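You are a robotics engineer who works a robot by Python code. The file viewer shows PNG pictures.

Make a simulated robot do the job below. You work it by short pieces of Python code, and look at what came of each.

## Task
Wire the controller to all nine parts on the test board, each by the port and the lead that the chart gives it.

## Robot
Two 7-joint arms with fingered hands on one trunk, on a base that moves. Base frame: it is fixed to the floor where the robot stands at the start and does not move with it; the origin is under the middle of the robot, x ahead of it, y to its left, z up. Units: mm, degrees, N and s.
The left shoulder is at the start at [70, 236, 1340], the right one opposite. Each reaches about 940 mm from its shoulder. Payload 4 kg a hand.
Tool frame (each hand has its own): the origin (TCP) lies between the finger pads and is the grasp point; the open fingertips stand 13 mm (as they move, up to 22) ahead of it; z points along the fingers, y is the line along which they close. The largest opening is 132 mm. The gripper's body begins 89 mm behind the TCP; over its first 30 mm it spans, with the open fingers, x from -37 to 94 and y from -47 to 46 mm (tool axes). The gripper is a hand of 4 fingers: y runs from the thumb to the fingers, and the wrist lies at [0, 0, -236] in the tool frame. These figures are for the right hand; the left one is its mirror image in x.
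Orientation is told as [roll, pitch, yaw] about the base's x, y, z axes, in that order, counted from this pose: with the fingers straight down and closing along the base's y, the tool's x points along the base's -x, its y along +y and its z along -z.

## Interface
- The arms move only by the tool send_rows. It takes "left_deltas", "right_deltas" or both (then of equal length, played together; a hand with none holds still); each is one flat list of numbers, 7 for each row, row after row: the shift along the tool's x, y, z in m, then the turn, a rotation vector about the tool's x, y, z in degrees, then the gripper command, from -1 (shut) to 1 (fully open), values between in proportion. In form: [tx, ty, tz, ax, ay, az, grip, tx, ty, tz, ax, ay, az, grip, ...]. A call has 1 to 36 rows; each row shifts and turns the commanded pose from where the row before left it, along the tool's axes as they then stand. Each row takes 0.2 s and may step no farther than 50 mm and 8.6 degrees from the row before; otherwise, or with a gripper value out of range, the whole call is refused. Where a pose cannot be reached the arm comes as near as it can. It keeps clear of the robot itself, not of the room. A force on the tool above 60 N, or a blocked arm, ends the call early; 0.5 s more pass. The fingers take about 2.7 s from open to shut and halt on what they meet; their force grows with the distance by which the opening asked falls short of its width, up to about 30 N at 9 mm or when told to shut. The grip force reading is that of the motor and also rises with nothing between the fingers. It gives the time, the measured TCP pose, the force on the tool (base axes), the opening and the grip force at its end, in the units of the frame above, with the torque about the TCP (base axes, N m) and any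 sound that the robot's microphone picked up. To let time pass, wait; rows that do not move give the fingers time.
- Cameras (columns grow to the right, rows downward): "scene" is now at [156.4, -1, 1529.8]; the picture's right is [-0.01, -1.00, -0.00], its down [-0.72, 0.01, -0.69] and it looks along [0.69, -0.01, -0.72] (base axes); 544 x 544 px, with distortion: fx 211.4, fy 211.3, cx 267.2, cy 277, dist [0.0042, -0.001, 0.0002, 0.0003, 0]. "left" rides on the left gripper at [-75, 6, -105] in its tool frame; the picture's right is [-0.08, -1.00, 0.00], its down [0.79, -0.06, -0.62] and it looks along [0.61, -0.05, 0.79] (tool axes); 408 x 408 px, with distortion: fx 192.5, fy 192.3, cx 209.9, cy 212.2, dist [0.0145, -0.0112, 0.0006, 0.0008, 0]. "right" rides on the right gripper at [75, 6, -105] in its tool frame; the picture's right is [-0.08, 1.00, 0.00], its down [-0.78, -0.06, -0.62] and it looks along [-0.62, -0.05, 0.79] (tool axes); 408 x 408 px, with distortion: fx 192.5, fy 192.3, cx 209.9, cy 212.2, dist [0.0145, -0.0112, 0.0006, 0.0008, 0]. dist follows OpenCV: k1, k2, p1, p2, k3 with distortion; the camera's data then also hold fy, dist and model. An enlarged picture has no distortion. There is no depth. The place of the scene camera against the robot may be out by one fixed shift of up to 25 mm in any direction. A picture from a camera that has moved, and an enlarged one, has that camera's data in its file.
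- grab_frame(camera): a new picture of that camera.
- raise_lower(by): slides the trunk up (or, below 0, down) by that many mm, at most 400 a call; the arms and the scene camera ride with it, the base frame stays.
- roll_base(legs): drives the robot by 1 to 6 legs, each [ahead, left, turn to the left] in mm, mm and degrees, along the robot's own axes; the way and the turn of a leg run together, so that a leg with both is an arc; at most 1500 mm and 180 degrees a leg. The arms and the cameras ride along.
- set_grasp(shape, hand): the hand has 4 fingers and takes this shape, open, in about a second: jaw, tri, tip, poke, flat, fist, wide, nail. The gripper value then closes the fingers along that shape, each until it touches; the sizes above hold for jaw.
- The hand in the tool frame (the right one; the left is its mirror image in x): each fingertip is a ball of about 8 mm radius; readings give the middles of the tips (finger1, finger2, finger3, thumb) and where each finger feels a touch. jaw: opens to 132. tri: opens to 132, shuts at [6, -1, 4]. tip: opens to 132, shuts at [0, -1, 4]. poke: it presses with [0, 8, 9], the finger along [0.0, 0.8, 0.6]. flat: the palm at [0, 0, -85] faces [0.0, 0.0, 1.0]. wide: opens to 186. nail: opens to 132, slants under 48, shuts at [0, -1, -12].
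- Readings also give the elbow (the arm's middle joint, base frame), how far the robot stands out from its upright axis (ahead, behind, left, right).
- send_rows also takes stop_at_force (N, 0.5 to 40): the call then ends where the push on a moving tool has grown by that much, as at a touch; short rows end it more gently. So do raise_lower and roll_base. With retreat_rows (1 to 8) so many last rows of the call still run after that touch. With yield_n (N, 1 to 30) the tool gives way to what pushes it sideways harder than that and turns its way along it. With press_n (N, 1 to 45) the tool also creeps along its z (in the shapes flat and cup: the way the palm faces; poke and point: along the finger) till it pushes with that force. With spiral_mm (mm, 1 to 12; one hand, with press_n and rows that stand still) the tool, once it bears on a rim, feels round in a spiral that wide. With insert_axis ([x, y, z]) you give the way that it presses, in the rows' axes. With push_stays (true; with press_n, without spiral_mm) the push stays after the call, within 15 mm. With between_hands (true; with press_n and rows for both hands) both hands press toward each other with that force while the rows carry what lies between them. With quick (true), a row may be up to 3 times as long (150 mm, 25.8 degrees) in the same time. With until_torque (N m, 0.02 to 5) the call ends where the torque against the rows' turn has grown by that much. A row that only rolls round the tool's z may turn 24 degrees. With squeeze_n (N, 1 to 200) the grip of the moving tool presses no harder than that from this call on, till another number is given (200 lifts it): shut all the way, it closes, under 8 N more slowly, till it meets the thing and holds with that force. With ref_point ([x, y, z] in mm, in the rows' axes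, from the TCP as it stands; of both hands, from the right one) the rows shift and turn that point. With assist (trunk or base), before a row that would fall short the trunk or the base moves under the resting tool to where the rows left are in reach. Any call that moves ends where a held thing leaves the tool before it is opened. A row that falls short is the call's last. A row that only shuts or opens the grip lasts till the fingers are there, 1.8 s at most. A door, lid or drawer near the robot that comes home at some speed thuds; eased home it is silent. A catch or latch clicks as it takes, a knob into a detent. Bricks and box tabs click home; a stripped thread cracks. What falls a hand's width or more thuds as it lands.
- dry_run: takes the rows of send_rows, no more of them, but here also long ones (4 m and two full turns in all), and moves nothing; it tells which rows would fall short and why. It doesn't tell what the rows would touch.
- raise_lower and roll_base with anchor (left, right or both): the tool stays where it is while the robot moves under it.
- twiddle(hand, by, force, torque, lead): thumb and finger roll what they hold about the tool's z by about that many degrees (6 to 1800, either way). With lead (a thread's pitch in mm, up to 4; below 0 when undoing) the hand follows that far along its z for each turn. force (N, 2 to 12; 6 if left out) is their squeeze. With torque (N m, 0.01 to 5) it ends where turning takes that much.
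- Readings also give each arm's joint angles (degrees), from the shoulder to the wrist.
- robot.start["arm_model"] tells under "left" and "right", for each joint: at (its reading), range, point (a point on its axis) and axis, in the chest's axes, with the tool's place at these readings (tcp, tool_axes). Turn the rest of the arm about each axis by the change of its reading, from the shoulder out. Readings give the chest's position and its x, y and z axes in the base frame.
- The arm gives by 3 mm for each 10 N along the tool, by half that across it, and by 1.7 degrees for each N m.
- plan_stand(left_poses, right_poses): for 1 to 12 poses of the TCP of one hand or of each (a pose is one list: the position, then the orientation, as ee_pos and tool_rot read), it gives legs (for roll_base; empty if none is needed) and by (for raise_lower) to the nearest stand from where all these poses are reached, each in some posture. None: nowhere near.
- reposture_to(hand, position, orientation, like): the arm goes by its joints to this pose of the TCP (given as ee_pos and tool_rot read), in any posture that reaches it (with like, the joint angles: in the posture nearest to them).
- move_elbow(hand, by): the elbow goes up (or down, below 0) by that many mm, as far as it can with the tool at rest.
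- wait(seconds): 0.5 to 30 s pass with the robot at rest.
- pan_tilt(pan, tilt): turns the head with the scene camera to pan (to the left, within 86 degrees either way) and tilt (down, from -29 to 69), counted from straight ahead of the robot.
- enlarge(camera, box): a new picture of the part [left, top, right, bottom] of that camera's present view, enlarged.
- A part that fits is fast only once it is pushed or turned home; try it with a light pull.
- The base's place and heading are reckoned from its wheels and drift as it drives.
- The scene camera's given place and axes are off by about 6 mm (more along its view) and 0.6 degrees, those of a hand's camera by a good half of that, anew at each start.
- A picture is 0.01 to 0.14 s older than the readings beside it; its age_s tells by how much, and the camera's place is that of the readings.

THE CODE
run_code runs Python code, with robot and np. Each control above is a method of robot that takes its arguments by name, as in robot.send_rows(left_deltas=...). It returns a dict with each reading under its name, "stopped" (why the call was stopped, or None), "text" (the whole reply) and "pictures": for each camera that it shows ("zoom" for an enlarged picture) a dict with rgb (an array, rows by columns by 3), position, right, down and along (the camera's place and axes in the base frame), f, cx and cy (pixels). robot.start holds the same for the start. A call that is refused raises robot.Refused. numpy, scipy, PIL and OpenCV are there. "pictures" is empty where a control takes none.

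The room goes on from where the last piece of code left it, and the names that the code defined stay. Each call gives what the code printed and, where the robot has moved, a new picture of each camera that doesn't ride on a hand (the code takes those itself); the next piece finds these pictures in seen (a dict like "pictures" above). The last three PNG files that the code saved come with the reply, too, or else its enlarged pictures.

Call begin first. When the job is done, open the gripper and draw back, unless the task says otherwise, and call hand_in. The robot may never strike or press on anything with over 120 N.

Request:
begin()

```text
The code runs in /workdir/runs/start0.
time: 0.0
left_ee_pos: [445.4, 192.6, 1289.5]
left_tool_rot: [0.0, 0.1, 0.0]
left_ft_force: [-0.4, -0.4, 0.8]
left_ft_torque: [-0.03, 0.02, 0.02]
left_grip_width: 132.0
left_finger_force: 0.1
left_shape: jaw
left_fingertips: [[-23.1, 74.7, 5.2], [-0.7, 74.0, 4.7], [22.8, 73.5, 4.8], [-0.5, -75.6, 4.2]]
left_joint angles: [146.5, 35.4, -116.2, 111.9, -83.7, 44.4, -111.7]
left_elbow: [246.4, 415.7, 1582.8]
right_ee_pos: [468.7, -281.8, 1333.7]
right_tool_rot: [0.0, 0.1, 0.0]
right_ft_force: [-0.4, 0.8, 0.0]
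right_ft_torque: [-0.01, 0.01, 0.0]
right_grip_width: 132.0
right_finger_force: 0.0
right_shape: jaw
right_fingertips: [[23.4, 73.9, 4.6], [0.8, 73.6, 4.7], [-23.0, 75.0, 4.6], [0.9, -74.4, 3.7]]
right_joint angles: [-20.3, 146.4, 42.1, 101.6, -83.6, 51.5, 46.3]
right_elbow: [196.5, -411.1, 1611.7]
trunk travel left (down, up): [-819.0, 121.0]
robot x, y, heading: [-1.3, 0.8, 0.0]
stands out: [546.0, 288.0, 491.0, 494.0]
chest position: [4.7, 0.1, 1341.9]
chest axes: [[1.0, 0.0, -0.0029], [0.0, 1.0, 0.0001], [0.0029, -0.0001, 1.0]]
head pan, tilt: [-0.4, 46.0]
at 0 s; pictures: scene
```

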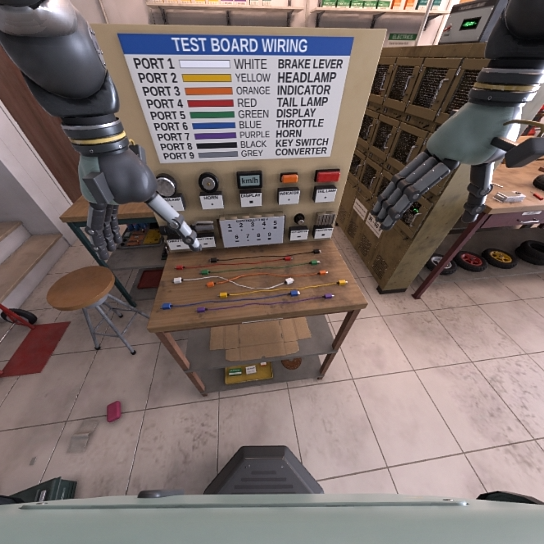

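```python
from PIL import Image
def save(p,name): Image.fromarray(np.asarray(p['rgb']).astype(np.uint8)).save(name)
r=robot.enlarge(camera='scene',box=[110,20,370,180]); save(r['pictures']['zoom'],'a.png')
r=robot.enlarge(camera='scene',box=[140,150,360,270]); save(r['pictures']['zoom'],'b.png')
r=robot.enlarge(camera='scene',box=[140,230,380,340]); save(r['pictures']['zoom'],'c.png')
print(r['text']); print({k:v for k,v in r['pictures']['zoom'].items() if k!='rgb'}, r['pictures']['zoom']['rgb'].shape)
print(robot.start.keys())
print({k:v for k,v in robot.start['pictures']['scene'].items() if k!='rgb'})
print(robot.start['arm_model'])
```

```text
2.27 times; it has an f, cx and cy of its own
{'position': array([ 1.5640e+02, -1.0000e+00,  1.5298e+03]), 'right': array([-7.7e-03, -1.0e+00, -1.0e-04]), 'down': array([-0.7214,  0.0057, -0.6925]), 'along': array([ 0.6925, -0.0053, -0.7214]), 'f': 479.7, 'cx': 288.3, 'cy': 253.7, 'age_s': 0.026} (544, 544, 3)
dict_keys(['stopped', 'text', 'time', 'left_ee_pos', 'left_tool_rot', 'left_ft_force', 'left_ft_torque', 'left_grip_width', 'left_finger_force', 'left_shape', 'left_fingertips', 'left_joint angles', 'left_elbow', 'right_ee_pos', 'right_tool_rot', 'right_ft_force', 'right_ft_torque', 'right_grip_width', 'right_finger_force', 'right_shape', 'right_fingertips', 'right_joint angles', 'right_elbow', 'trunk travel left (down, up)', 'robot x, y, heading', 'stands out', 'chest position', 'chest axes', 'head pan, tilt', 'pictures', 'arm_model'])
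{'position': array([ 1.5640e+02, -1.0000e+00,  1.5298e+03]), 'right': array([-7.7e-03, -1.0e+00, -1.0e-04]), 'down': array([-0.7214,  0.0057, -0.6925]), 'along': array([ 0.6925, -0.0053, -0.7214]), 'f': 211.4, 'cx': 267.2, 'cy': 277.0, 'fy': 211.3, 'dist': array([ 0.0042, -0.001 ,  0.0002,  0.0003,  0.    ]), 'model': 'radial', 'age_s': 0.026}
{'left': {'at': [146.53, 35.42, -116.21, 111.95, -83.7, 44.44, -111.7], 'range': [[-66.0, 170.0], [-23.0, 147.0], [-147.0, 147.0], [2.0, 144.0], [-84.0, 84.0], [-115.0, 115.0], [-172.0, 172.0]], 'point': [[66.1, 162.5, 0.4], [66.1, 235.7, 0.4], [112.7, 296.1, 71.4], [242.1, 414.1, 243.0], [386.0, 171.7, 243.7], [437.4, 192.1, 188.0], [437.6, 192.1, 133.0]], 'axis': [[0.0, -1.0, 0.0001], [-0.8358, 0.0001, 0.5491], [-0.4475, -0.5797, -0.681], [0.6093, 0.3598, -0.7066], [-0.6597, -0.2645, -0.7035], [-0.3705, 0.9288, -0.0018], [-0.0049, 0.0, 1.0]], 'slides': [False, False, False, False, False, False, False], 'tcp': [438.5, 192.1, -48.4], 'tool_axes': [[-1.0, -0.0008, -0.0049], [-0.0008, 1.0, 0.0], [0.0049, 0.0, -1.0]]}, 'right': {'at': [-20.33, 146.4, 42.11, 101.56, -83.59, 51.47, 46.31], 'range': [[-66.0, 170.0], [-23.0, 147.0], [-147.0, 147.0], [2.0, 144.0], [-84.0, 84.0], [-115.0, 115.0], [-172.0, 172.0]], 'point': [[66.1, -162.1, 0.5], [66.1, -235.3, 0.5], [96.0, -293.0, 82.0], [191.7, -410.0, 275.0], [415.9, -239.1, 281.2], [460.5, -281.6, 232.5], [460.7, -281.6, 177.5]], 'axis': [[0.0, -1.0, 0.0001], [-0.9387, 0.0001, 0.3447], [0.2871, -0.5533, 0.7819], [-0.4879, 0.618, 0.6165], [0.4465, -0.4302, 0.7846], [0.691, 0.7229, 0.0032], [0.0049, -0.0003, -1.0]], 'slides': [False, False, False, False, False, False, False], 'tcp': [461.6, -281.6, -3.8], 'tool_axes': [[-1.0, 0.0003, -0.0049], [0.0003, 1.0, -0.0003], [0.0049, -0.0003, -1.0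]]}}
at 0 s; pictures: a.png, b.png, c.png
```

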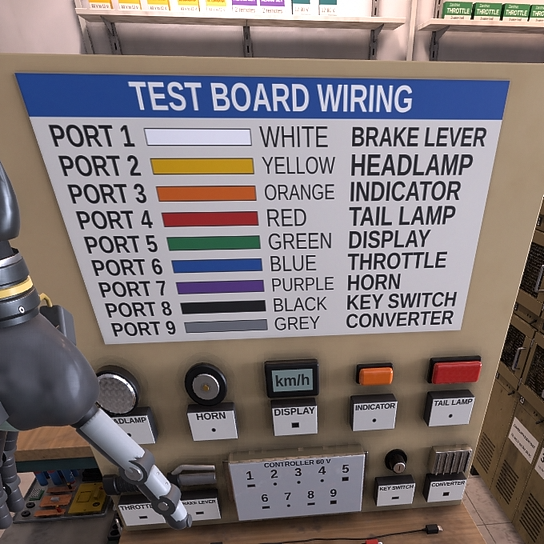

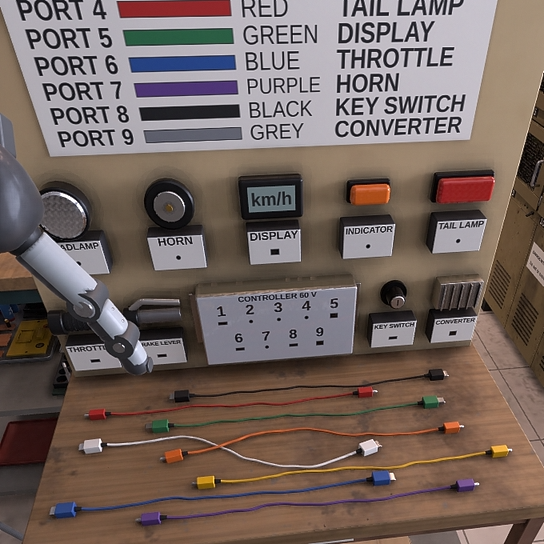

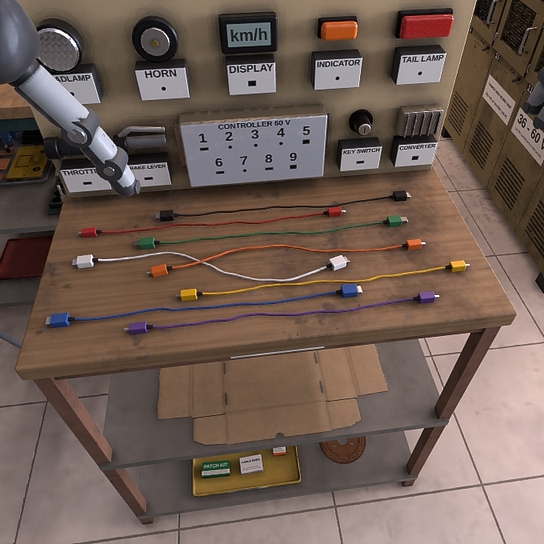

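```python
r=robot.enlarge(camera='scene',box=[215,195,305,285]); save(r['pictures']['zoom'],'a.png')
r=robot.enlarge(camera='scene',box=[150,230,260,340]); save(r['pictures']['zoom'],'b.png')
r=robot.enlarge(camera='scene',box=[255,225,365,335]); save(r['pictures']['zoom'],'c.png')
```

```text
at 0 s; pictures: a.png, b.png, c.png
```

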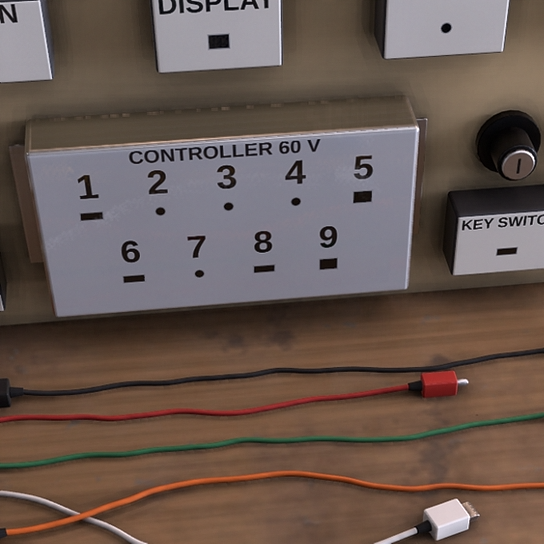

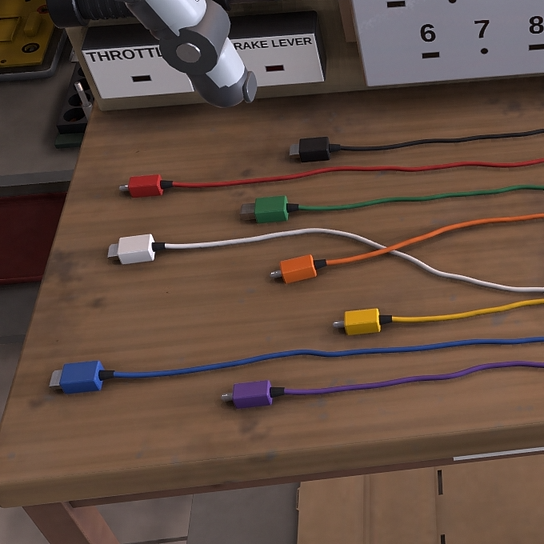

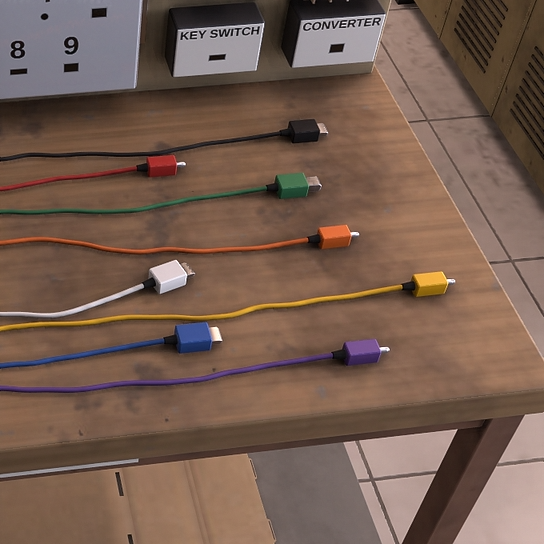

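```python
import cv2, json
from scipy.spatial.transform import Rotation as Rot
np.set_printoptions(precision=1,suppress=True,linewidth=150)
S0=robot.start['pictures']['scene']
r=robot.enlarge(camera='scene',box=[200,300,330,400]); save(r['pictures']['zoom'],'a.png')
r=robot.raise_lower(by=-350); print(r['text'])
r=robot.pan_tilt(pan=0,tilt=35)
p=robot.grab_frame(camera='scene')['pictures']['scene']; S1=p
r=robot.enlarge(camera='scene',box=[120,200,420,500]); save(r['pictures']['zoom'],'b.png')
```

```text
time: 4.7
left_ee_pos: [445.2, 191.2, 939.0]
left_tool_rot: [0.0, 0.1, 0.0]
left_ft_force: [0.7, 0.2, 0.4]
left_ft_torque: [-0.04, 0.05, 0.01]
left_grip_width: 132.0
left_finger_force: 0.0
left_shape: jaw
left_fingertips: [[-23.1, 74.7, 5.2], [-0.7, 74.0, 4.7], [22.8, 73.5, 4.8], [-0.5, -75.6, 4.2]]
left_joint angles: [146.3, 35.4, -116.2, 112.1, -83.5, 44.3, -111.5]
left_elbow: [246.1, 413.3, 1235.6]
right_ee_pos: [468.6, -282.5, 984.4]
right_tool_rot: [0.0, 0.1, 0.0]
right_ft_force: [-0.5, -0.5, -0.4]
right_ft_torque: [0.01, 0.0, 0.01]
right_grip_width: 132.0
right_finger_force: 0.0
right_shape: jaw
right_fingertips: [[23.4, 73.9, 4.6], [0.8, 73.6, 4.7], [-23.0, 75.0, 4.6], [0.9, -74.4, 3.7]]
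right_joint angles: [-20.5, 146.2, 42.1, 101.7, -83.5, 51.3, 46.4]
right_elbow: [199.0, -409.5, 1267.9]
trunk travel left (down, up): [-469.0, 471.0]
robot x, y, heading: [-1.3, 0.8, 0.0]
stands out: [545.0, 288.0, 491.0, 495.0]
chest position: [2.1, -0.0, 992.2]
chest axes: [[1.0, 0.0, -0.0028], [0.0, 1.0, 0.0002], [0.0028, -0.0002, 1.0]]
head pan, tilt: [-0.4, 46.0]
at 6 s; pictures: scene, a.png, b.png
```

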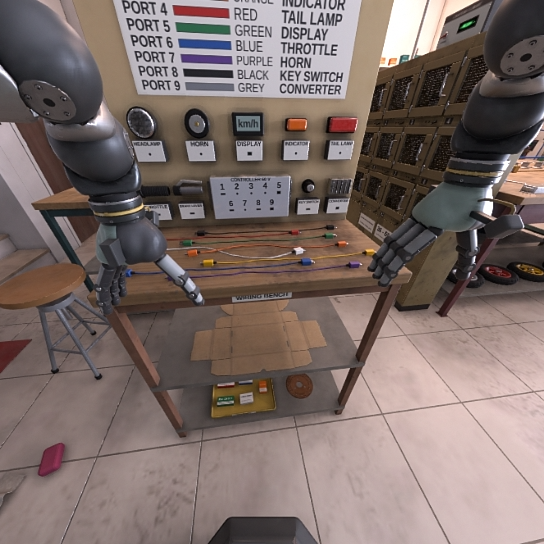

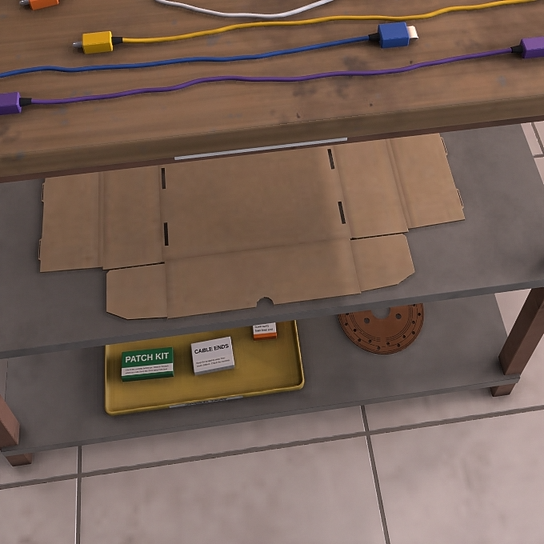

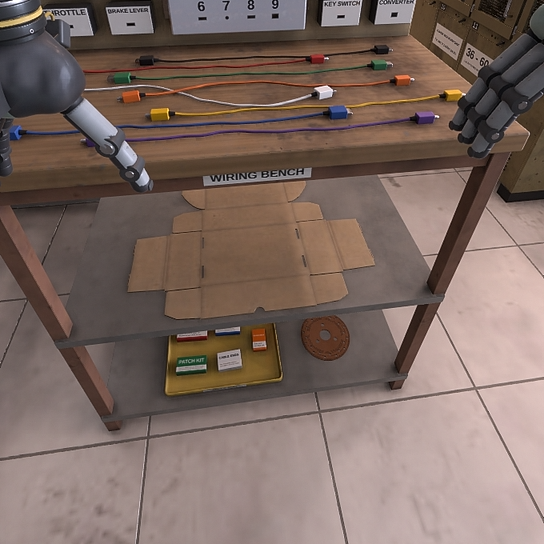

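```python
r=robot.enlarge(camera='scene',box=[195,350,325,440]); save(r['pictures']['zoom'],'a.png')
robot.pan_tilt(pan=55,tilt=25)
p=robot.grab_frame(camera='scene')['pictures']['scene']; save(p,'b.png')
robot.pan_tilt(pan=-55,tilt=25)
p=robot.grab_frame(camera='scene')['pictures']['scene']; save(p,'c.png')
robot.pan_tilt(pan=0,tilt=5)
```

```text
at 11 s; pictures: scene, a.png, b.png, c.png
```

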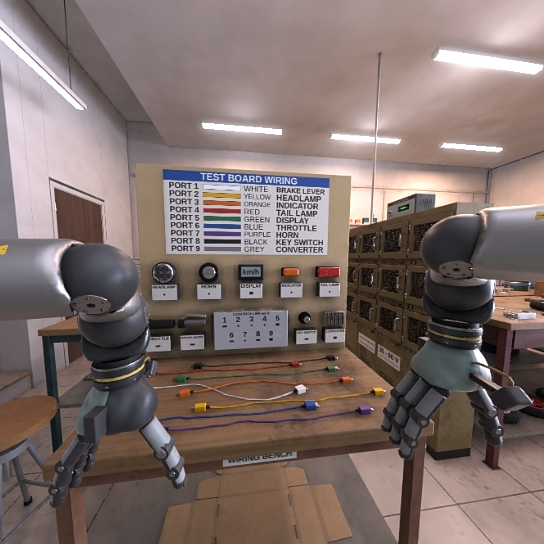

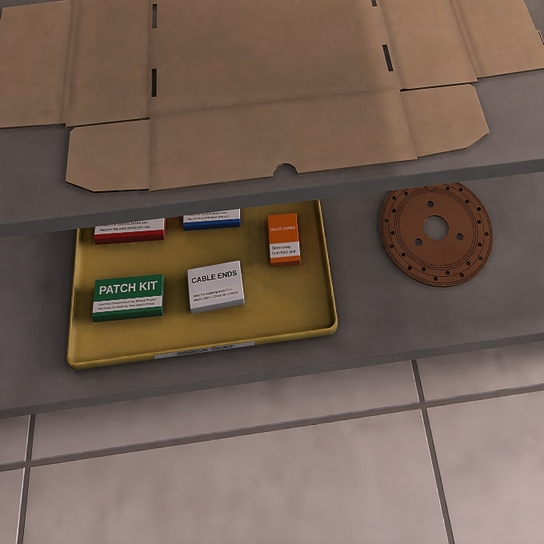

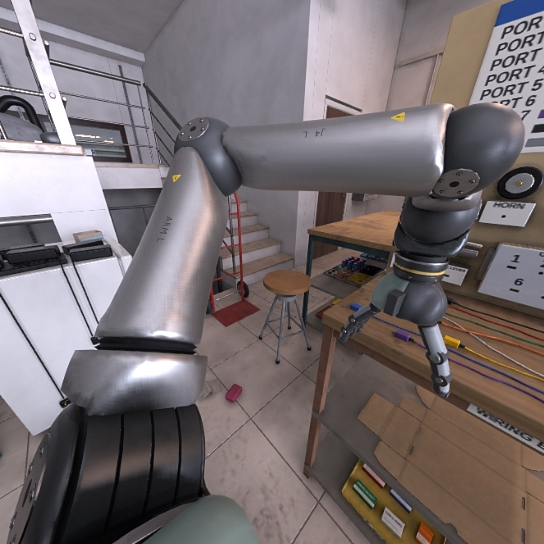

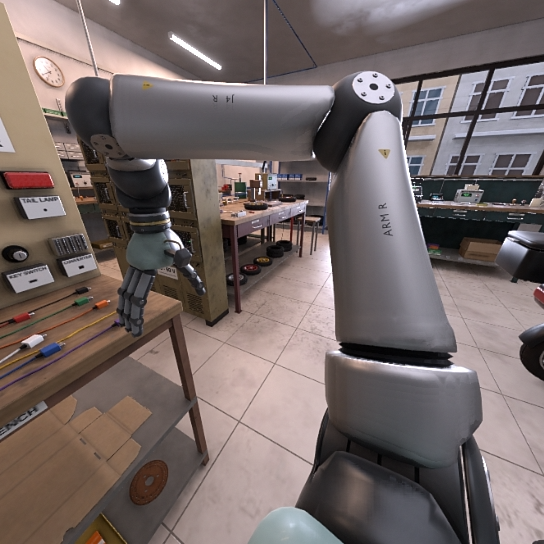

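```python
def ray(p,u,v):
    f=p['f']; fy=p.get('fy',f)
    if 'dist' in p and p['dist'] is not None:
        K=np.array([[f,0,p['cx']],[0,fy,p['cy']],[0,0,1.]])
        x,y=cv2.undistortPoints(np.array([[[u,v]]],float),K,np.array(p['dist'],float))[0,0]
    else: x,y=(u-p['cx'])/f,(v-p['cy'])/fy
    d=np.array(p['along'])+x*np.array(p['right'])+y*np.array(p['down'])
    return np.array(p['position'],float), d/np.linalg.norm(d)
def proj(p,X):
    d=np.array(X,float)-p['position']; z=d@p['along']; x=d@p['right']/z; y=d@p['down']/z
    if 'dist' in p and p['dist'] is not None:
        k1,k2,p1,p2,k3=p['dist']; r2=x*x+y*y; k=1+k1*r2+k2*r2*r2
        x,y=x*k+2*p1*x*y+p2*(r2+2*x*x), y*k+p1*(r2+2*y*y)+2*p2*x*y
    return np.array([p['cx']+p['f']*x,p['cy']+p.get('fy',p['f'])*y])
def tri(obs):
    A=np.zeros((3,3));b=np.zeros(3);rs=[]
    for p,u,v in obs:
        o,d=ray(p,u,v);M=np.eye(3)-np.outer(d,d);A+=M;b+=M@o;rs.append((o,M))
    X=np.linalg.solve(A,b)
    return X,[round(float(np.linalg.norm(M@(X-o))),2) for o,M in rs]
def onz(p,u,v,z):
    o,d=ray(p,u,v); return o+d*(z-o[2])/d[2]
def onplane(p,u,v,P0,n):
    o,d=ray(p,u,v); return o+d*((np.array(P0)-o)@n)/(d@n)
def zoom(cam,box,name=None):
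    p=robot.enlarge(camera=cam,box=[int(round(b)) for b in box])['pictures']['zoom']
    if name: save(p,name)
    return p
def grab(cam,name=None):
    p=robot.grab_frame(camera=cam)['pictures'][cam]
    if name: save(p,name)
    return p
Z1=zoom('scene',[145,250,355,460],'a.png')
robot.raise_lower(by=350)
robot.pan_tilt(pan=0,tilt=40)
p=grab('scene')
Z2=zoom('scene',[150,170,370,390],'b.png')
print({k:v for k,v in Z1.items() if k!='rgb'});print({k:v for k,v in Z2.items() if k!='rgb'})
```

```text
{'position': array([ 176.3,   -0.3, 1266.4]), 'right': array([-0., -1., -0.]), 'down': array([-0.1,  0. , -1. ]), 'along': array([ 1. , -0. , -0.1]), 'f': 548.1, 'cx': 316.5, 'cy': 70.2, 'age_s': 0.046}
{'position': array([ 163.1,   -0.3, 1540.4]), 'right': array([-0., -1., -0.]), 'down': array([-0.6,  0. , -0.8]), 'along': array([ 0.8, -0. , -0.6]), 'f': 523.0, 'cx': 289.8, 'cy': 264.6, 'age_s': 0.036}
at 18 s; pictures: scene, a.png, b.png
```

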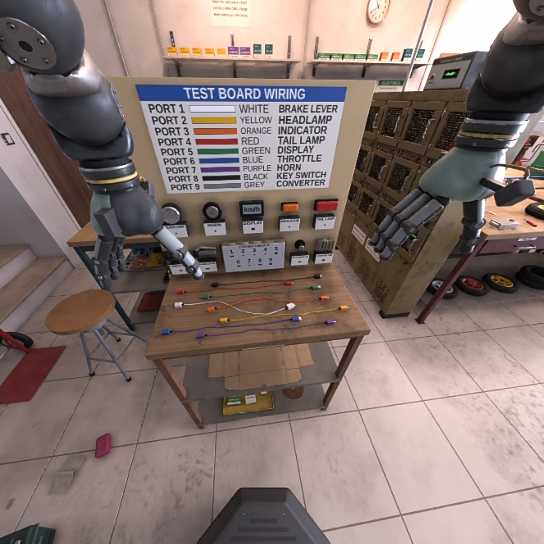

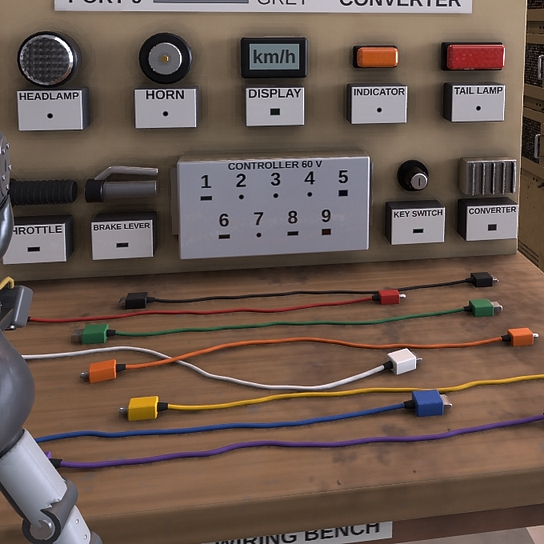

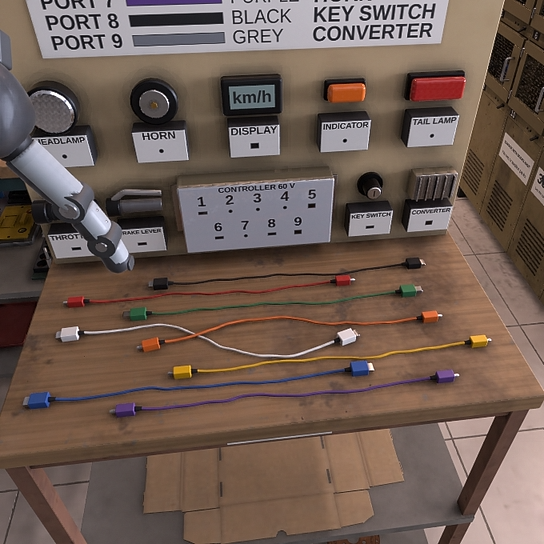

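```python
pts={'p1':((206,198),(202.5,213)),'p2':((241,197),(230.5,211.5)),'p3':((275.5,196),(258,209.5)),'p4':((309.5,194.5),(285,208)),'p5':((343,193),(312,206)),
'p6':((224,236.5),(218.5,238)),'p7':((259,235),(245,236)),'p8':((292.5,233.5),(271.5,234)),'p9':((326,232),(297.5,232)),
'head':((50,116),(64,153)),'horn':((165.5,113.5),(161,150)),'disp':((275,111.5),(255,145.5)),'ind':((378.5,110),(344,142)),'tail':((478,108),(431,138)),
'brake':((122,245),(143,245)),'thr':((33,249),(74,250)),'key':((418,231),(370,227)),'conv':((491,227),(428,223)),
'blackL':((136,299),(160,283)),'blackR':((482,278),(413,262)),'redR':((389,296),(343,280)),'greenL':((96,332),(138,313)),'greenR':((481,307),(407,289)),'orL':((102,370),(151,344)),'orR':((520,336),(429,316)),'whR':((402,360),(347,336)),'yeL':((143,407),(182,371)),'blR':((429,402),(360,368))}
for k,(a,b) in pts.items():
    print(k,*tri([(Z1,*a),(Z2,*b)]))
```

```text
p1 [ 915.4  151.1 1021.9] [0.46, 0.46]
p2 [ 920.1  103.1 1021.7] [0.72, 0.72]
p3 [ 928.    55.6 1020.5] [0.8, 0.8]
p4 [ 931.     8.  1021.6] [0.65, 0.65]
p5 [ 937.   -39.7 1021.8] [0.73, 0.73]
p6 [916.8 127.8 966.2] [0.05, 0.05]
p7 [923.6  80.1 965.6] [0.37, 0.37]
p8 [930.1  32.6 965.2] [0.22, 0.22]
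p9 [936.9 -15.1 964.7] [0.22, 0.22]
head [ 917.1  361.4 1136.5] [1.42, 1.42]
horn [ 923.2  206.2 1138.7] [0.56, 0.56]
disp [ 937.9   56.2 1139. ] [0.78, 0.78]
ind [ 949.8  -90.  1139.1] [0.26, 0.26]
tail [ 962.3 -235.6 1139.9] [0.19, 0.19]
brake [904.6 264.4 959.5] [1.38, 1.38]
thr [892.1 382.6 958.8] [0.82, 0.82]
key [ 966.6 -152.8  954.3] [0.49, 0.49]
conv [ 976.3 -264.5  956.6] [0.46, 0.46]
blackL [866.1 235.1 902.3] [0.7, 0.7]
blackR [ 925.9 -236.1  901.4] [0.57, 0.57]
redR [875.5 -98.  901. ] [0.36, 0.36]
greenL [791.5 258.3 901.1] [0.25, 0.25]
greenR [ 855.6 -213.5  896.6] [0.78, 0.78]
orL [721.7 223.1 900.9] [1.24, 1.24]
orR [ 785.  -238.   899.6] [0.51, 0.51]
whR [740.9 -94.2 898.8] [0.27, 0.27]
yeL [670.8 165.1 897.3] [0.41, 0.41]
blR [ 674.8 -109.2  899.1] [0.4, 0.4]
at 18 s; pictures: none, as the robot has not moved
```

```python
R0=np.diag([-1.,1.,-1.])
def rpy2R(a): return Rot.from_euler('xyz',a,degrees=True).as_matrix()@R0
def R2rpy(R): return Rot.from_matrix(R@R0.T).as_euler('xyz',degrees=True)
ST={}
def upd(r):
    ST.update({k:v for k,v in r.items() if k not in('pictures',)}); return r
def pose(h): return np.array(ST[h+'_ee_pos'],float), rpy2R(ST[h+'_tool_rot'])
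G={'left':1.0,'right':1.0}
def g_of(w): return float(np.clip(w/66.-1,-1,1))
def mkrows(p0,Ra,p1,Rb,g,step=45,astep=8,n=None):
    rv=Rot.from_matrix(Ra.T@Rb).as_rotvec()
    if n is None: n=int(max(1,np.ceil(np.linalg.norm(p1-p0)/step),np.ceil(np.degrees(np.linalg.norm(rv))/astep)))
    rows=[];R=Ra.copy();dR=Rot.from_rotvec(rv/n).as_matrix()
    for i in range(n):
        rows.append(list(R.T@(p1-p0)/n/1000)+list(np.degrees(rv/n))+[g]); R=R@dR
    return rows
def flat(rows): return [float(x) for r in rows for x in r]
def brief(h):
    print(h,'t',ST.get('time'),'pos',np.array(ST[h+'_ee_pos']),'rot',np.array(ST[h+'_tool_rot']),'F',np.array(ST[h+'_ft_force']),'w',ST[h+'_grip_width'],'gf',ST[h+'_finger_force'],'stop',ST.get('stopped'))
upd(robot.wait(seconds=0.5))
for u,v in [(0,455),(543,397)]: print(onz(Z2,u,v,890))
for s in ['tip','nail','tri']:
    r=upd(robot.set_grasp(shape=s,hand='right')); print(s,r['right_fingertips'],r['right_grip_width'])
    for w in [40,20,0]:
        r=upd(robot.send_rows(right_deltas=[0,0,0,0,0,0,g_of(w)]*2)); print(w,r['right_fingertips'],r['right_grip_width'])
        if w==20: 
            grab('right',s+'.png')
print(r['text'])
```

```text
[535.8 389.6 890. ]
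[ 627.8 -376.   890. ]
tip [[22.5, 100.3, -10.2], [0.8, 73.6, 4.7], [-22.9, 100.0, -9.9], [-0.7, -75.9, 4.4]] 132.1
40 [[23.4, 100.6, -10.8], [-0.2, 27.9, 5.2], [-22.7, 100.7, -10.8], [0.5, -30.2, 2.7]] 40.0
20 [[23.1, 99.4, -10.3], [0.1, 16.3, 5.5], [-23.5, 99.8, -9.8], [0.1, -18.3, 2.7]] 19.8
0 [[22.8, 96.6, -8.2], [-0.4, 3.8, 5.0], [-22.8, 96.7, -7.5], [-0.4, -6.7, 2.6]] 0.0
nail [[22.9, 101.6, -11.4], [0.0, 68.9, 7.0], [-23.6, 102.4, -12.2], [-0.1, -66.6, 6.4]] 131.3
40 [[23.0, 98.8, -8.5], [0.2, 27.8, -11.5], [-22.4, 100.6, -10.3], [0.3, -29.1, -13.5]] 38.0
20 [[23.0, 101.2, -10.8], [0.1, 18.3, -10.7], [-23.2, 102.1, -11.9], [-0.1, -20.0, -11.8]] 19.6
0 [[22.6, 93.3, -5.2], [0.1, 2.6, -12.0], [-22.8, 97.6, -9.2], [0.0, -7.9, -13.8]] 0.0
tri [[22.7, 74.3, 7.3], [0.1, 66.0, 7.9], [-22.9, 102.1, -10.8], [-0.8, -70.4, 5.3]] 131.7
40 [[22.7, 26.7, 4.4], [0.5, 27.1, 4.6], [-22.9, 102.1, -10.8], [-0.1, -30.9, 4.3]] 39.7
20 [[23.6, 16.7, 5.2], [0.5, 17.8, 5.6], [-22.6, 97.8, -7.7], [0.1, -17.5, 3.1]] 19.5
0 [[22.9, -15.6, -6.0], [-0.1, 8.9, 6.4], [-22.4, 93.3, -5.3], [0.3, -1.3, 1.5]] 0.1
time: 39.9
left_ee_pos: [447.0, 191.1, 1289.4]
left_tool_rot: [0.0, 0.1, 0.0]
left_ft_force: [-0.5, 0.3, 0.0]
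left_mean force: [0.13, -0.21, -0.11]
left_ft_torque: [-0.02, -0.01, 0.01]
left_grip_width: 132.0
left_finger_force: 0.1
left_shape: jaw
left_fingertips: [[-23.1, 74.7, 5.2], [-0.7, 74.0, 4.7], [22.8, 73.5, 4.8], [-0.5, -75.6, 4.2]]
left_joint angles: [146.6, 35.3, -116.3, 111.9, -83.7, 44.6, -111.8]
left_elbow: [247.6, 414.9, 1582.6]
right_ee_pos: [468.2, -280.7, 1334.6]
right_tool_rot: [0.0, 0.1, 0.0]
right_ft_force: [0.6, -0.8, -0.5]
right_mean force: [-0.04, -0.04, -0.12]
right_ft_torque: [-0.03, -0.03, -0.02]
right_grip_width: 0.1
right_finger_force: 30.1
right_shape: tri
right_fingertips: [[22.9, -15.6, -6.0], [-0.1, 8.9, 6.4], [-22.4, 93.3, -5.3], [0.3, -1.3, 1.5]]
right_joint angles: [-20.1, 146.5, 42.1, 101.6, -83.7, 51.7, 46.3]
right_elbow: [192.7, -409.5, 1613.9]
right joints allow a turn about the tool's z of: [120.0, -210.0]
trunk travel left (down, up): [-819.0, 121.0]
robot x, y, heading: [-1.3, 0.8, 0.0]
stands out: [547.0, 288.0, 490.0, 494.0]
chest position: [4.2, -0.2, 1339.9]
chest axes: [[1.0, 0.0, -0.0029], [0.0, 1.0, 0.0002], [0.0029, -0.0002, 1.0]]
head pan, tilt: [-0.1, 40.1]
at 40 s; pictures: scene, tip.png, nail.png, tri.png
```

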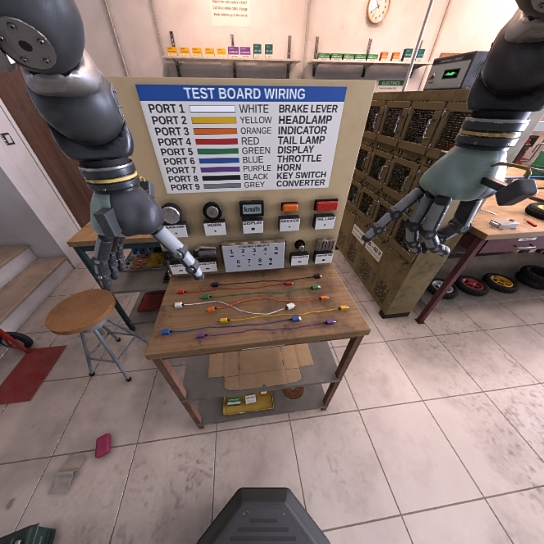

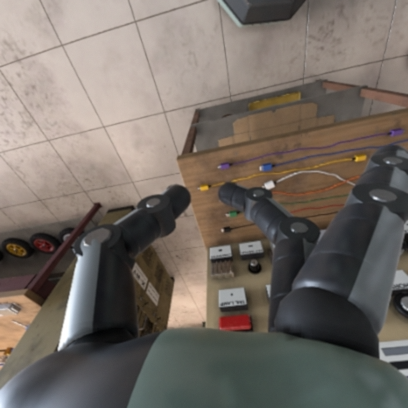

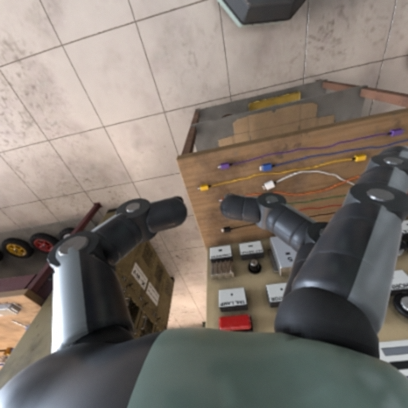

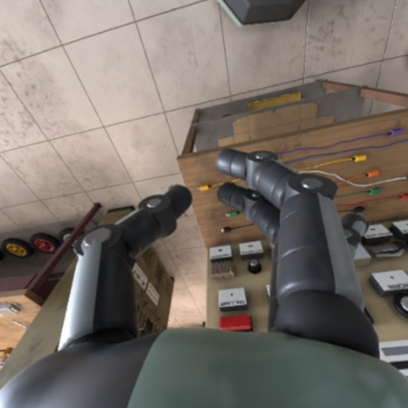

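```python
import time
from scipy.optimize import least_squares
AM=robot.start['arm_model']
def fk_chest(h,q):
    m=AM[h];R=np.eye(3);t=np.zeros(3);pts=[]
    for i in range(7):
        a=np.array(m['axis'][i]);a=a/np.linalg.norm(a);P=np.array(m['point'][i])
        pts.append(R@P+t)
        Ri=Rot.from_rotvec(a*np.radians(q[i]-m['at'][i])).as_matrix()
        t=R@(P-Ri@P)+t;R=R@Ri
    return R@np.array(m['tcp'])+t, R@np.array(m['tool_axes']).T, pts
def ik_chest(h,p,R,q0,wq=0.02,qref=None):
    rg=np.array(AM[h]['range']);lo,hi=rg[:,0]+1,rg[:,1]-1
    qref=(lo+hi)/2 if qref is None else np.array(qref)
    def f(q):
        pp,RR,_=fk_chest(h,q)
        return np.r_[pp-p,Rot.from_matrix(R.T@RR).as_rotvec()*300,wq*(q-qref)/(hi-lo)*100]
    s=least_squares(f,np.clip(q0,lo+.1,hi-.1),bounds=(lo,hi),max_nfev=60)
    return s.x,np.linalg.norm(s.fun[:6])
print(fk_chest('right',ST['right_joint angles'])[:2])
def Rz(a): return Rot.from_euler('z',a,degrees=True).as_matrix()
def Ry(a): return Rot.from_euler('y',a,degrees=True).as_matrix()
def Rx(a): return Rot.from_euler('x',a,degrees=True).as_matrix()
def toolR(h,yaw,tilt=45,roll=0):
    # plug axis (tip direction) at heading yaw; camera on the tip side; roll>0 lifts the idle fingers
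    base=R0 if h=='left' else Rz(180)@R0
    s=1 if h=='left' else -1
    return Rz(yaw)@Rx(s*roll)@Ry(-tilt)@base
print(np.round(toolR('left',0),2),np.round(toolR('right',0),2))
rng=np.random.default_rng(0)
def sols(h,p,R,n=10):
    rg=np.array(AM[h]['range']);out=[]
    for i in range(n):
        q,e=ik_chest(h,p,R,rg[:,0]+rng.random(7)*(rg[:,1]-rg[:,0]))
        if e<3 and not any(np.abs(q-o).max()<15 for o in out): out.append(q)
    return out
t0=time.time()
for nm,p,yaw in [('ins',[720,0,-320],0),('ins',[720,320,-380],0),('ins',[720,-300,-200],0),('pickL',[600,200,-440],90),('pickR',[600,-280,-440],-90),('pickL',[450,250,-440],90)]:
    for h in ['left','right']:
        print(nm,p,h)
        for q in sols(h,np.array(p,float),toolR(h,yaw)): print('    ',q,'elbow',fk_chest(h,q)[2][3])
print(time.time()-t0)
```

```text
(array([ 460.5, -281.1,   -2.3]), array([[-1.,  0.,  0.],
       [ 0.,  1., -0.],
       [-0., -0., -1.]]))
[[-0.7  0.   0.7]
 [ 0.   1.   0. ]
 [-0.7  0.  -0.7]] [[ 0.7 -0.   0.7]
 [-0.  -1.   0. ]
 [ 0.7 -0.  -0.7]]
ins [720, 0, -320] left
     [  78.2   12.5  -87.3   78.   -60.1  -49.9 -130.1] elbow [405.3 280.3 -67.8]
ins [720, 0, -320] right
     [  79.5   12.4  -89.2   78.1  -59.9  -48.7 -128.6] elbow [ 406.6 -279.1  -61.2]
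     [ 37.8   2.3 -44.2  84.8  15.5 -77.8 119. ] elbow [ 298.  -227.3 -259.9]
     [  91.6    8.9 -108.    79.   -55.8  -37.1 -114.4] elbow [ 414.1 -259.4    1.4]
     [ 35.9  -2.2 -42.5  83.2  32.9 -75.9  99.8] elbow [ 288.9 -200.7 -265.6]
ins [720, 320, -380] left
     [ 99.5 -22.  133.9  89.8  31.1 -32.2 -63.5] elbow [395.6 126.6  34.5]
     [ 21.2  -2.6  17.5  91.2 -12.1 -67.4  84.1] elbow [ 220.4  229.1 -312.4]
     [ 30.5  39.4 -26.1  88.6 -41.  -47.4 161.8] elbow [ 231.9  445.4 -223.7]
     [ 20.3   4.8  12.6  90.5 -23.4 -65.5 101.9] elbow [ 215.6  271.5 -312.7]
     [ 23.   25.5  -6.3  88.8 -39.5 -56.  140.6] elbow [ 218.7  381.9 -277.1]
ins [720, 320, -380] right
ins [720, -300, -200] left
ins [720, -300, -200] right
     [ 34.8  -0.5   6.3 101.8  18.7 -91.8  65. ] elbow [ 290.7 -235.6 -266.4]
     [  90.4   54.3  -85.3   97.6  -59.3  -28.1 -145.7] elbow [ 294.2 -499.1    5.3]
     [129.5 -18.8 146.  100.8  33.3 -14.1 -77. ] elbow [ 340.  -139.8  194.1]
pickL [600, 200, -440] left
pickL [600, 200, -440] right
     [ 56.4  -7.7 -50.   34.4 -62.  -10.  104.5] elbow [ 361.9 -164.9 -170.3]
     [ 61.4  -4.2 -69.9  39.7 -55.2   4.6 118.8] elbow [ 374.1 -180.5 -153.7]
     [ 44.5 -18.4  -1.9  35.3 -60.9 -52.8  71.8] elbow [ 319.9 -124.8 -211.6]
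     [  86.    -8.2 -144.3   53.9    9.8   27.2 -171. ] elbow [ 404.9 -167.6  -47.6]
pickR [600, -280, -440] left
     [  71.8  -19.2 -112.2   26.6  -27.8   31.5  153.9] elbow [ 365.2   93.8 -109.6]
     [  77.9  -19.8 -141.    33.8    3.    34.  -171. ] elbow [374.3  99.5 -89.9]
pickR [600, -280, -440] right
     [  85.4   -5.9 -145.4   48.4  -83.     7.5  -33.9] elbow [ 406.8 -181.9  -51.9]
pickL [450, 250, -440] left
pickL [450, 250, -440] right
     [ 48.    4.  -71.6  78.3 -50.3 -17.7 135.1] elbow [ 332.3 -229.5 -224.8]
     [ 31.1  -5.1 -44.1  74.9 -63.8 -36.3 115.6] elbow [ 264.1 -182.5 -281.7]
     [  92.3   -9.5 -139.9   83.5    4.7    1.5 -171. ] elbow [ 406.1 -157.9   -9. ]
18.833091497421265
at 40 s; pictures: none, as the robot has not moved
```

```python
upd(robot.set_grasp(shape='tip',hand='right')); upd(robot.set_grasp(shape='tip',hand='left'))
r=upd(robot.roll_base(legs=[[170,-40,6.5]])); print(r['text'])
upd(robot.pan_tilt(pan=0,tilt=45))
grab('left','a.png');grab('right','b.png')
```

```text
time: 46.2
left_ee_pos: [597.8, 207.4, 1288.3]
left_tool_rot: [0.0, 0.2, 6.1]
left_ft_force: [0.5, 0.2, -0.6]
left_ft_torque: [-0.02, -0.01, 0.03]
left_grip_width: 132.1
left_finger_force: 0.2
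left_shape: tip
left_fingertips: [[-22.2, 101.2, -11.0], [-0.7, 74.0, 4.7], [22.9, 101.0, -10.5], [0.2, -76.4, 3.4]]
left_joint angles: [146.6, 35.3, -116.3, 111.9, -83.7, 44.6, -111.7]
left_elbow: [377.0, 405.1, 1583.0]
right_ee_pos: [669.6, -261.6, 1334.2]
right_tool_rot: [0.1, 0.2, 6.1]
right_ft_force: [-0.7, -0.3, 0.1]
right_ft_torque: [0.0, -0.03, -0.01]
right_grip_width: 131.4
right_finger_force: 0.1
right_shape: tip
right_fingertips: [[22.9, 102.2, -11.8], [-0.4, 73.9, 5.2], [-23.4, 102.7, -11.7], [0.2, -75.8, 4.5]]
right_joint angles: [-20.1, 146.5, 42.1, 101.6, -83.8, 51.7, 46.2]
right_elbow: [410.0, -417.3, 1614.5]
trunk travel left (down, up): [-819.0, 121.0]
robot x, y, heading: [172.6, -31.7, 6.2]
stands out: [548.0, 288.0, 490.0, 494.0]
chest position: [178.5, -31.2, 1338.9]
chest axes: [[0.9944, 0.1055, -0.0043], [-0.1055, 0.9944, 0.0003], [0.0043, 0.0001, 1.0]]
head pan, tilt: [-0.1, 40.1]
at 47 s; pictures: scene, a.png, b.png
```

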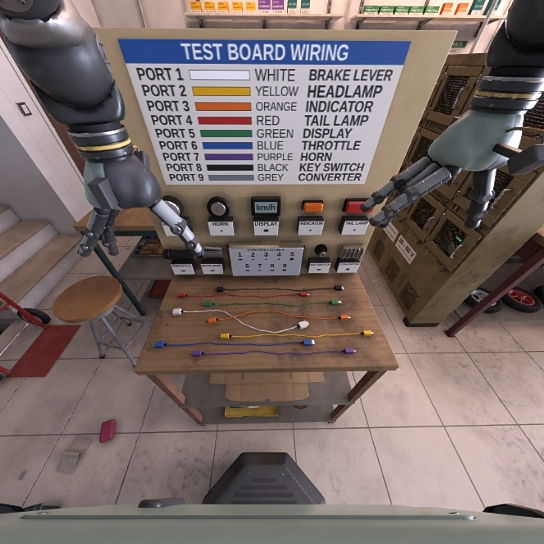

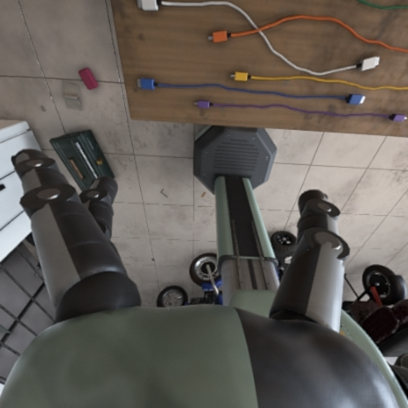

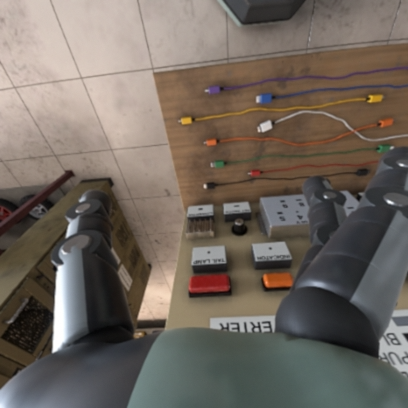

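```python
YAW=6.5
U=Rz(YAW)@np.array([1.,0,0]);V=Rz(YAW)@np.array([0,1.,0]);Zv=np.array([0,0,1.])
O=np.array([926.,56,0])
def W(a,b,z): return O+a*U+b*V+z*Zv
def B(p): d=np.array(p)-O; return np.array([d@U,d@V,d[2]])
def chest(): return np.array(ST['chest position']),np.array(ST['chest axes']).T
def to_chest(p,R):
    c,C=chest(); return C.T@(np.array(p)-c),C.T@R
def send(h,rows,**kw):
    r=upd(robot.send_rows(**{h+'_deltas':flat(rows)},**kw)); G[h]=rows[-1][6]; return r
def move(h,p=None,R=None,g=None,step=45,astep=8,n=None,quiet=False,**kw):
    p0,Ra=pose(h)
    p=p0 if p is None else np.array(p,float); R=Ra if R is None else R; g=G[h] if g is None else g
    rows=mkrows(p0,Ra,p,R,g,step,astep,n)
    while rows:
        r=send(h,rows[:36],**kw); rows=rows[36:]
        if r['stopped']: break
    p1,R1=pose(h);e=np.linalg.norm(p1-p);ea=np.degrees(np.linalg.norm(Rot.from_matrix(R1.T@R).as_rotvec()))
    if not quiet or r['stopped'] or e>3 or ea>2: print(h,'B',B(p1),'err %.1f mm %.1f deg'%(e,ea),'F',np.array(r[h+'_ft_force']),'w',r[h+'_grip_width'],'q',np.array(r[h+'_joint angles']).round(0),'stop',r['stopped'])
    return r
def dry(h,way):
    p0,Ra=pose(h);rows=[]
    for p,R in way:
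        rows+=mkrows(p0,Ra,np.array(p,float),R,G[h],step=100,astep=20);p0,Ra=np.array(p,float),R
    return robot.dry_run(**{h+'_deltas':flat(rows)})['text']
for h,s in [('left',1),('right',-1)]:
    p=W(-270,s*230,1150);R=toolR(h,YAW)
    for q in sols(h,*to_chest(p,R),n=8): print(h,q,fk_chest(h,q)[2][3])
print(B(pose('left')[0]),B(pose('right')[0]))
```

```text
[-311.6  186.4 1289.1] [-292.3 -287.1 1334.1]
at 47 s; pictures: none, as the robot has not moved
```

```python
for h,s in [('left',1),('right',-1)]:
  for a,z in [(-200,1050),(-150,1100),(-250,1000)]:
    p=W(a,s*230,z);R=toolR(h,YAW)
    print(h,a,z,to_chest(p,R)[0])
    for q in sols(h,*to_chest(p,R),n=6): print('   ',q,fk_chest(h,q)[2][3])
for h,s in [('left',1),('right',-1)]:
    print(dry(h,[(W(-200,s*230,1050),toolR(h,YAW))]))
```

```text
left -200 1050 [ 553.6  235.5 -287.2]
    [  3.   10.5 -11.6 132.2  27.9 -89.1  78. ] [ 115.9  292.7 -340.1]
    [ -51.   144.4   26.6  132.1  -32.5  -42.7 -104.2] [309.2 426.3 162.3]
left -150 1100 [ 603.4  235.9 -237.1]
    [  81.9   55.8  -79.5  122.7  -73.7  -42.3 -121.8] [285.8 505.5 -24.4]
    [ 16.2   9.9 -11.3 125.6  27.  -96.1  78.2] [ 192.2  289.6 -320.3]
    [ 112.2   52.2 -117.9  124.1  -56.6  -36.3 -115.2] [289.  493.1  76.1]
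    [ -48.   141.5   33.7  125.1  -38.5  -31.5 -107.2] [293.1 438.5 170.7]
left -250 1000 [ 503.7  235.1 -337.3]
    [  30.1   57.   -43.2  135.   -70.1  -63.9 -137.6] [ 190.2  515.5 -166.9]
    [ -60.9  141.2   26.5  136.3  -29.7  -55.7 -108. ] [323.6 442.5 112.6]
    [  53.8   63.   -71.9  135.4  -61.   -61.5 -131. ] [ 220.7  531.7 -100.2]
right -200 1050 [ 557.1 -224.4 -287.1]
    [ -51.7  146.    27.7  131.4  -32.8  -42.2 -103.5] [ 315.2 -417.4  163. ]
    [  3.8  10.7 -13.1 131.5  27.3 -89.   79.2] [ 120.3 -292.7 -339.2]
    [  1.7   1.5  -2.  131.9  -1.3 -88.6  93.5] [ 108.9 -243.5 -345.5]
right -150 1100 [ 607. -224. -237.]
    [ 16.8   9.6 -12.6 124.9  26.6 -95.9  78.9] [ 195.7 -286.6 -319.2]
    [ -46.6  146.    30.9  124.5  -35.2  -30.5 -105.2] [ 299.7 -416.2  185.8]
right -250 1000 [ 507.3 -224.8 -337.2]
    [  55.9   61.3  -73.9  134.7  -61.9  -61.5 -129.9] [ 231.3 -525.5 -100.3]
    [ -9.2   0.5   7.6 135.5 -38.9 -79.2 124.1] [  42.4 -242.6 -347.4]
    [-10.7   7.2 -10.2 135.8  22.1 -79.1  79.6] [  33.2 -273.5 -344.6]
every row is in reach
left fingertips at the last pose, as now bent (base frame): [[698.0, 364.0, 1074.0], [696.0, 337.0, 1047.0], [666.0, 361.0, 1042.0], [712.0, 188.0, 1047.0]]
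right hand would fall short: row 7, 8, 9 (row 7: joint 7 at its end (1 is at the shoulder); short by 32.0 mm and 19.0 degrees; another posture of the arm reaches the last pose; with assist the robot looks for a place from which the rows are in reach)
right fingertips at the last pose, as now bent (base frame): [[773.0, -295.0, 1074.0], [766.0, -268.0, 1046.0], [741.0, -300.0, 1042.0], [748.0, -119.0, 1046.0]]
at 47 s; pictures: scene
```

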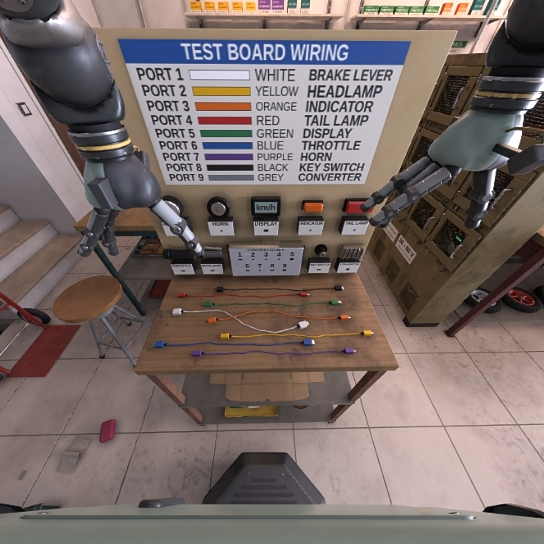

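```python
r=upd(robot.roll_base(legs=[[-250,0,0]]))
for h,s in [('left',1),('right',-1)]:
    p=W(-430,s*230,1100);R=toolR(h,YAW)
    try:
        r=upd(robot.reposture_to(hand=h,position=[float(x) for x in p],orientation=[float(x) for x in R2rpy(R)],like=[12,14,-11,128,15,-95,85]))
        brief(h); print(r[h+'_joint angles'],r[h+'_elbow'])
    except robot.Refused as e: print(e)
```

```text
left t 56.4 pos [ 472.3  234.7 1100.3] rot [  0.1 -44.9   6.6] F [-0.3 -0.3  0.3] w 132.1 gf 0.1 stop None
[30.4, 38.2, -44.8, 130.3, 79.6, -104.0, 66.2] [116.5, 398.5, 1104.3]
right t 62.4 pos [ 525.6 -221.2 1100.2] rot [  -0.1   45.2 -173.7] F [ 0.  -0.1 -0.6] w 131.3 gf 0.0 stop None
[32.3, 35.8, -46.9, 128.8, 79.6, -103.5, 65.5] [209.5, -451.4, 1102.1]
at 62 s; pictures: scene
```

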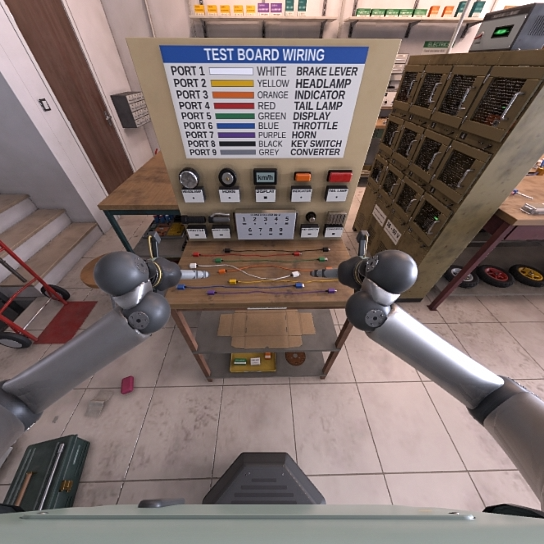

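```python
upd(robot.pan_tilt(pan=25,tilt=35))
p=grab('scene')
zoom('scene',[150,150,330,330],'a.png')
zoom('scene',[40,280,300,540],'b.png')
upd(robot.pan_tilt(pan=-30,tilt=35))
zoom('scene',[200,130,520,450],'c.png')
```

```text
at 65 s; pictures: scene, a.png, b.png, c.png
```

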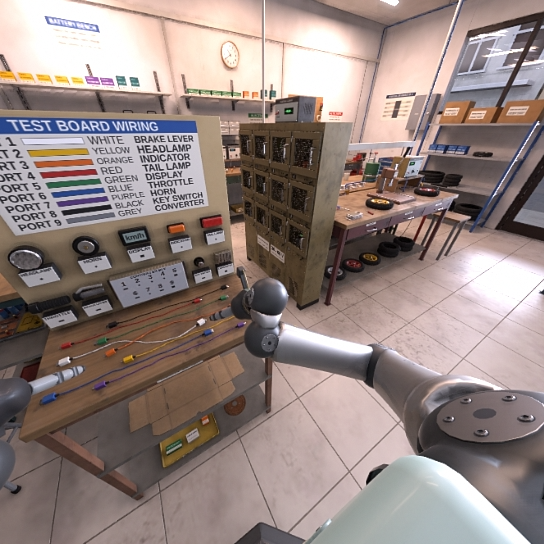

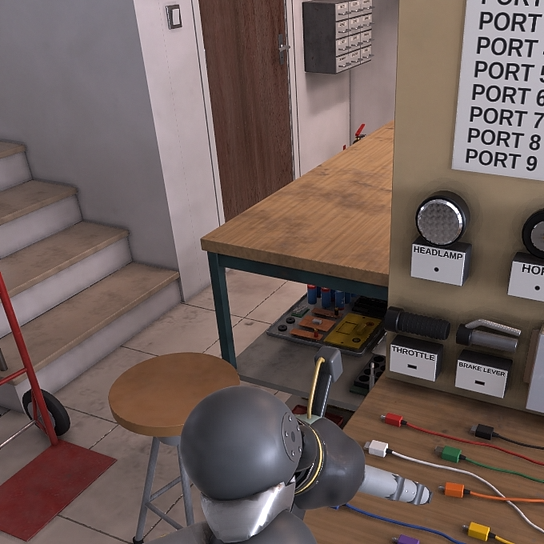

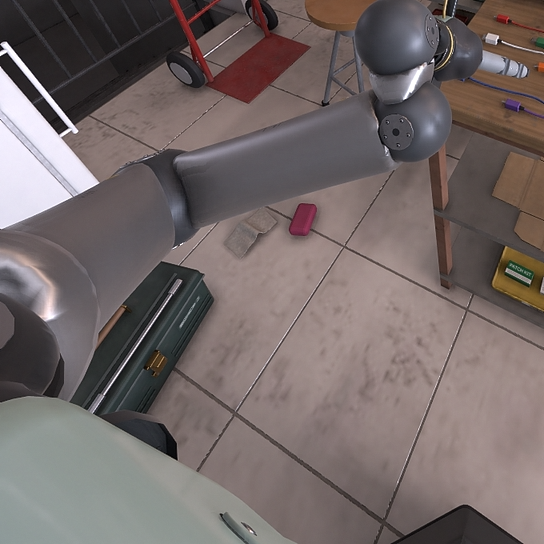

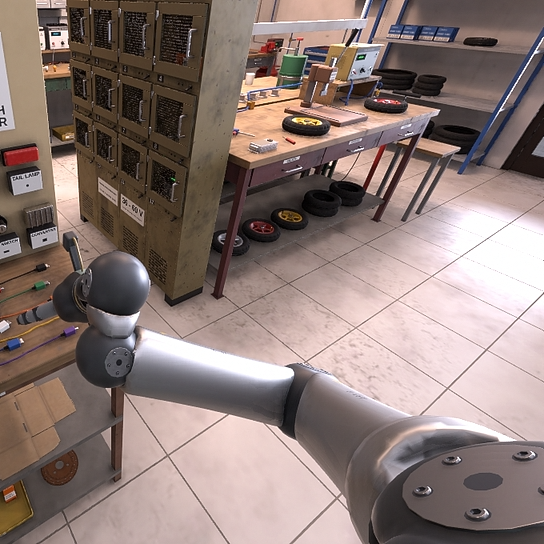

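```python
r=upd(robot.roll_base(legs=[[-100,0,0]]))
upd(robot.raise_lower(by=-400));upd(robot.raise_lower(by=-380))
upd(robot.pan_tilt(pan=0,tilt=15))
p=grab('scene')
zoom('scene',[160,180,380,400],'a.png')
zoom('scene',[210,280,330,400],'b.png')
print(ST['chest position'])
```

```text
[-173.8, -66.3, 562.6]
at 79 s; pictures: scene, a.png, b.png
```

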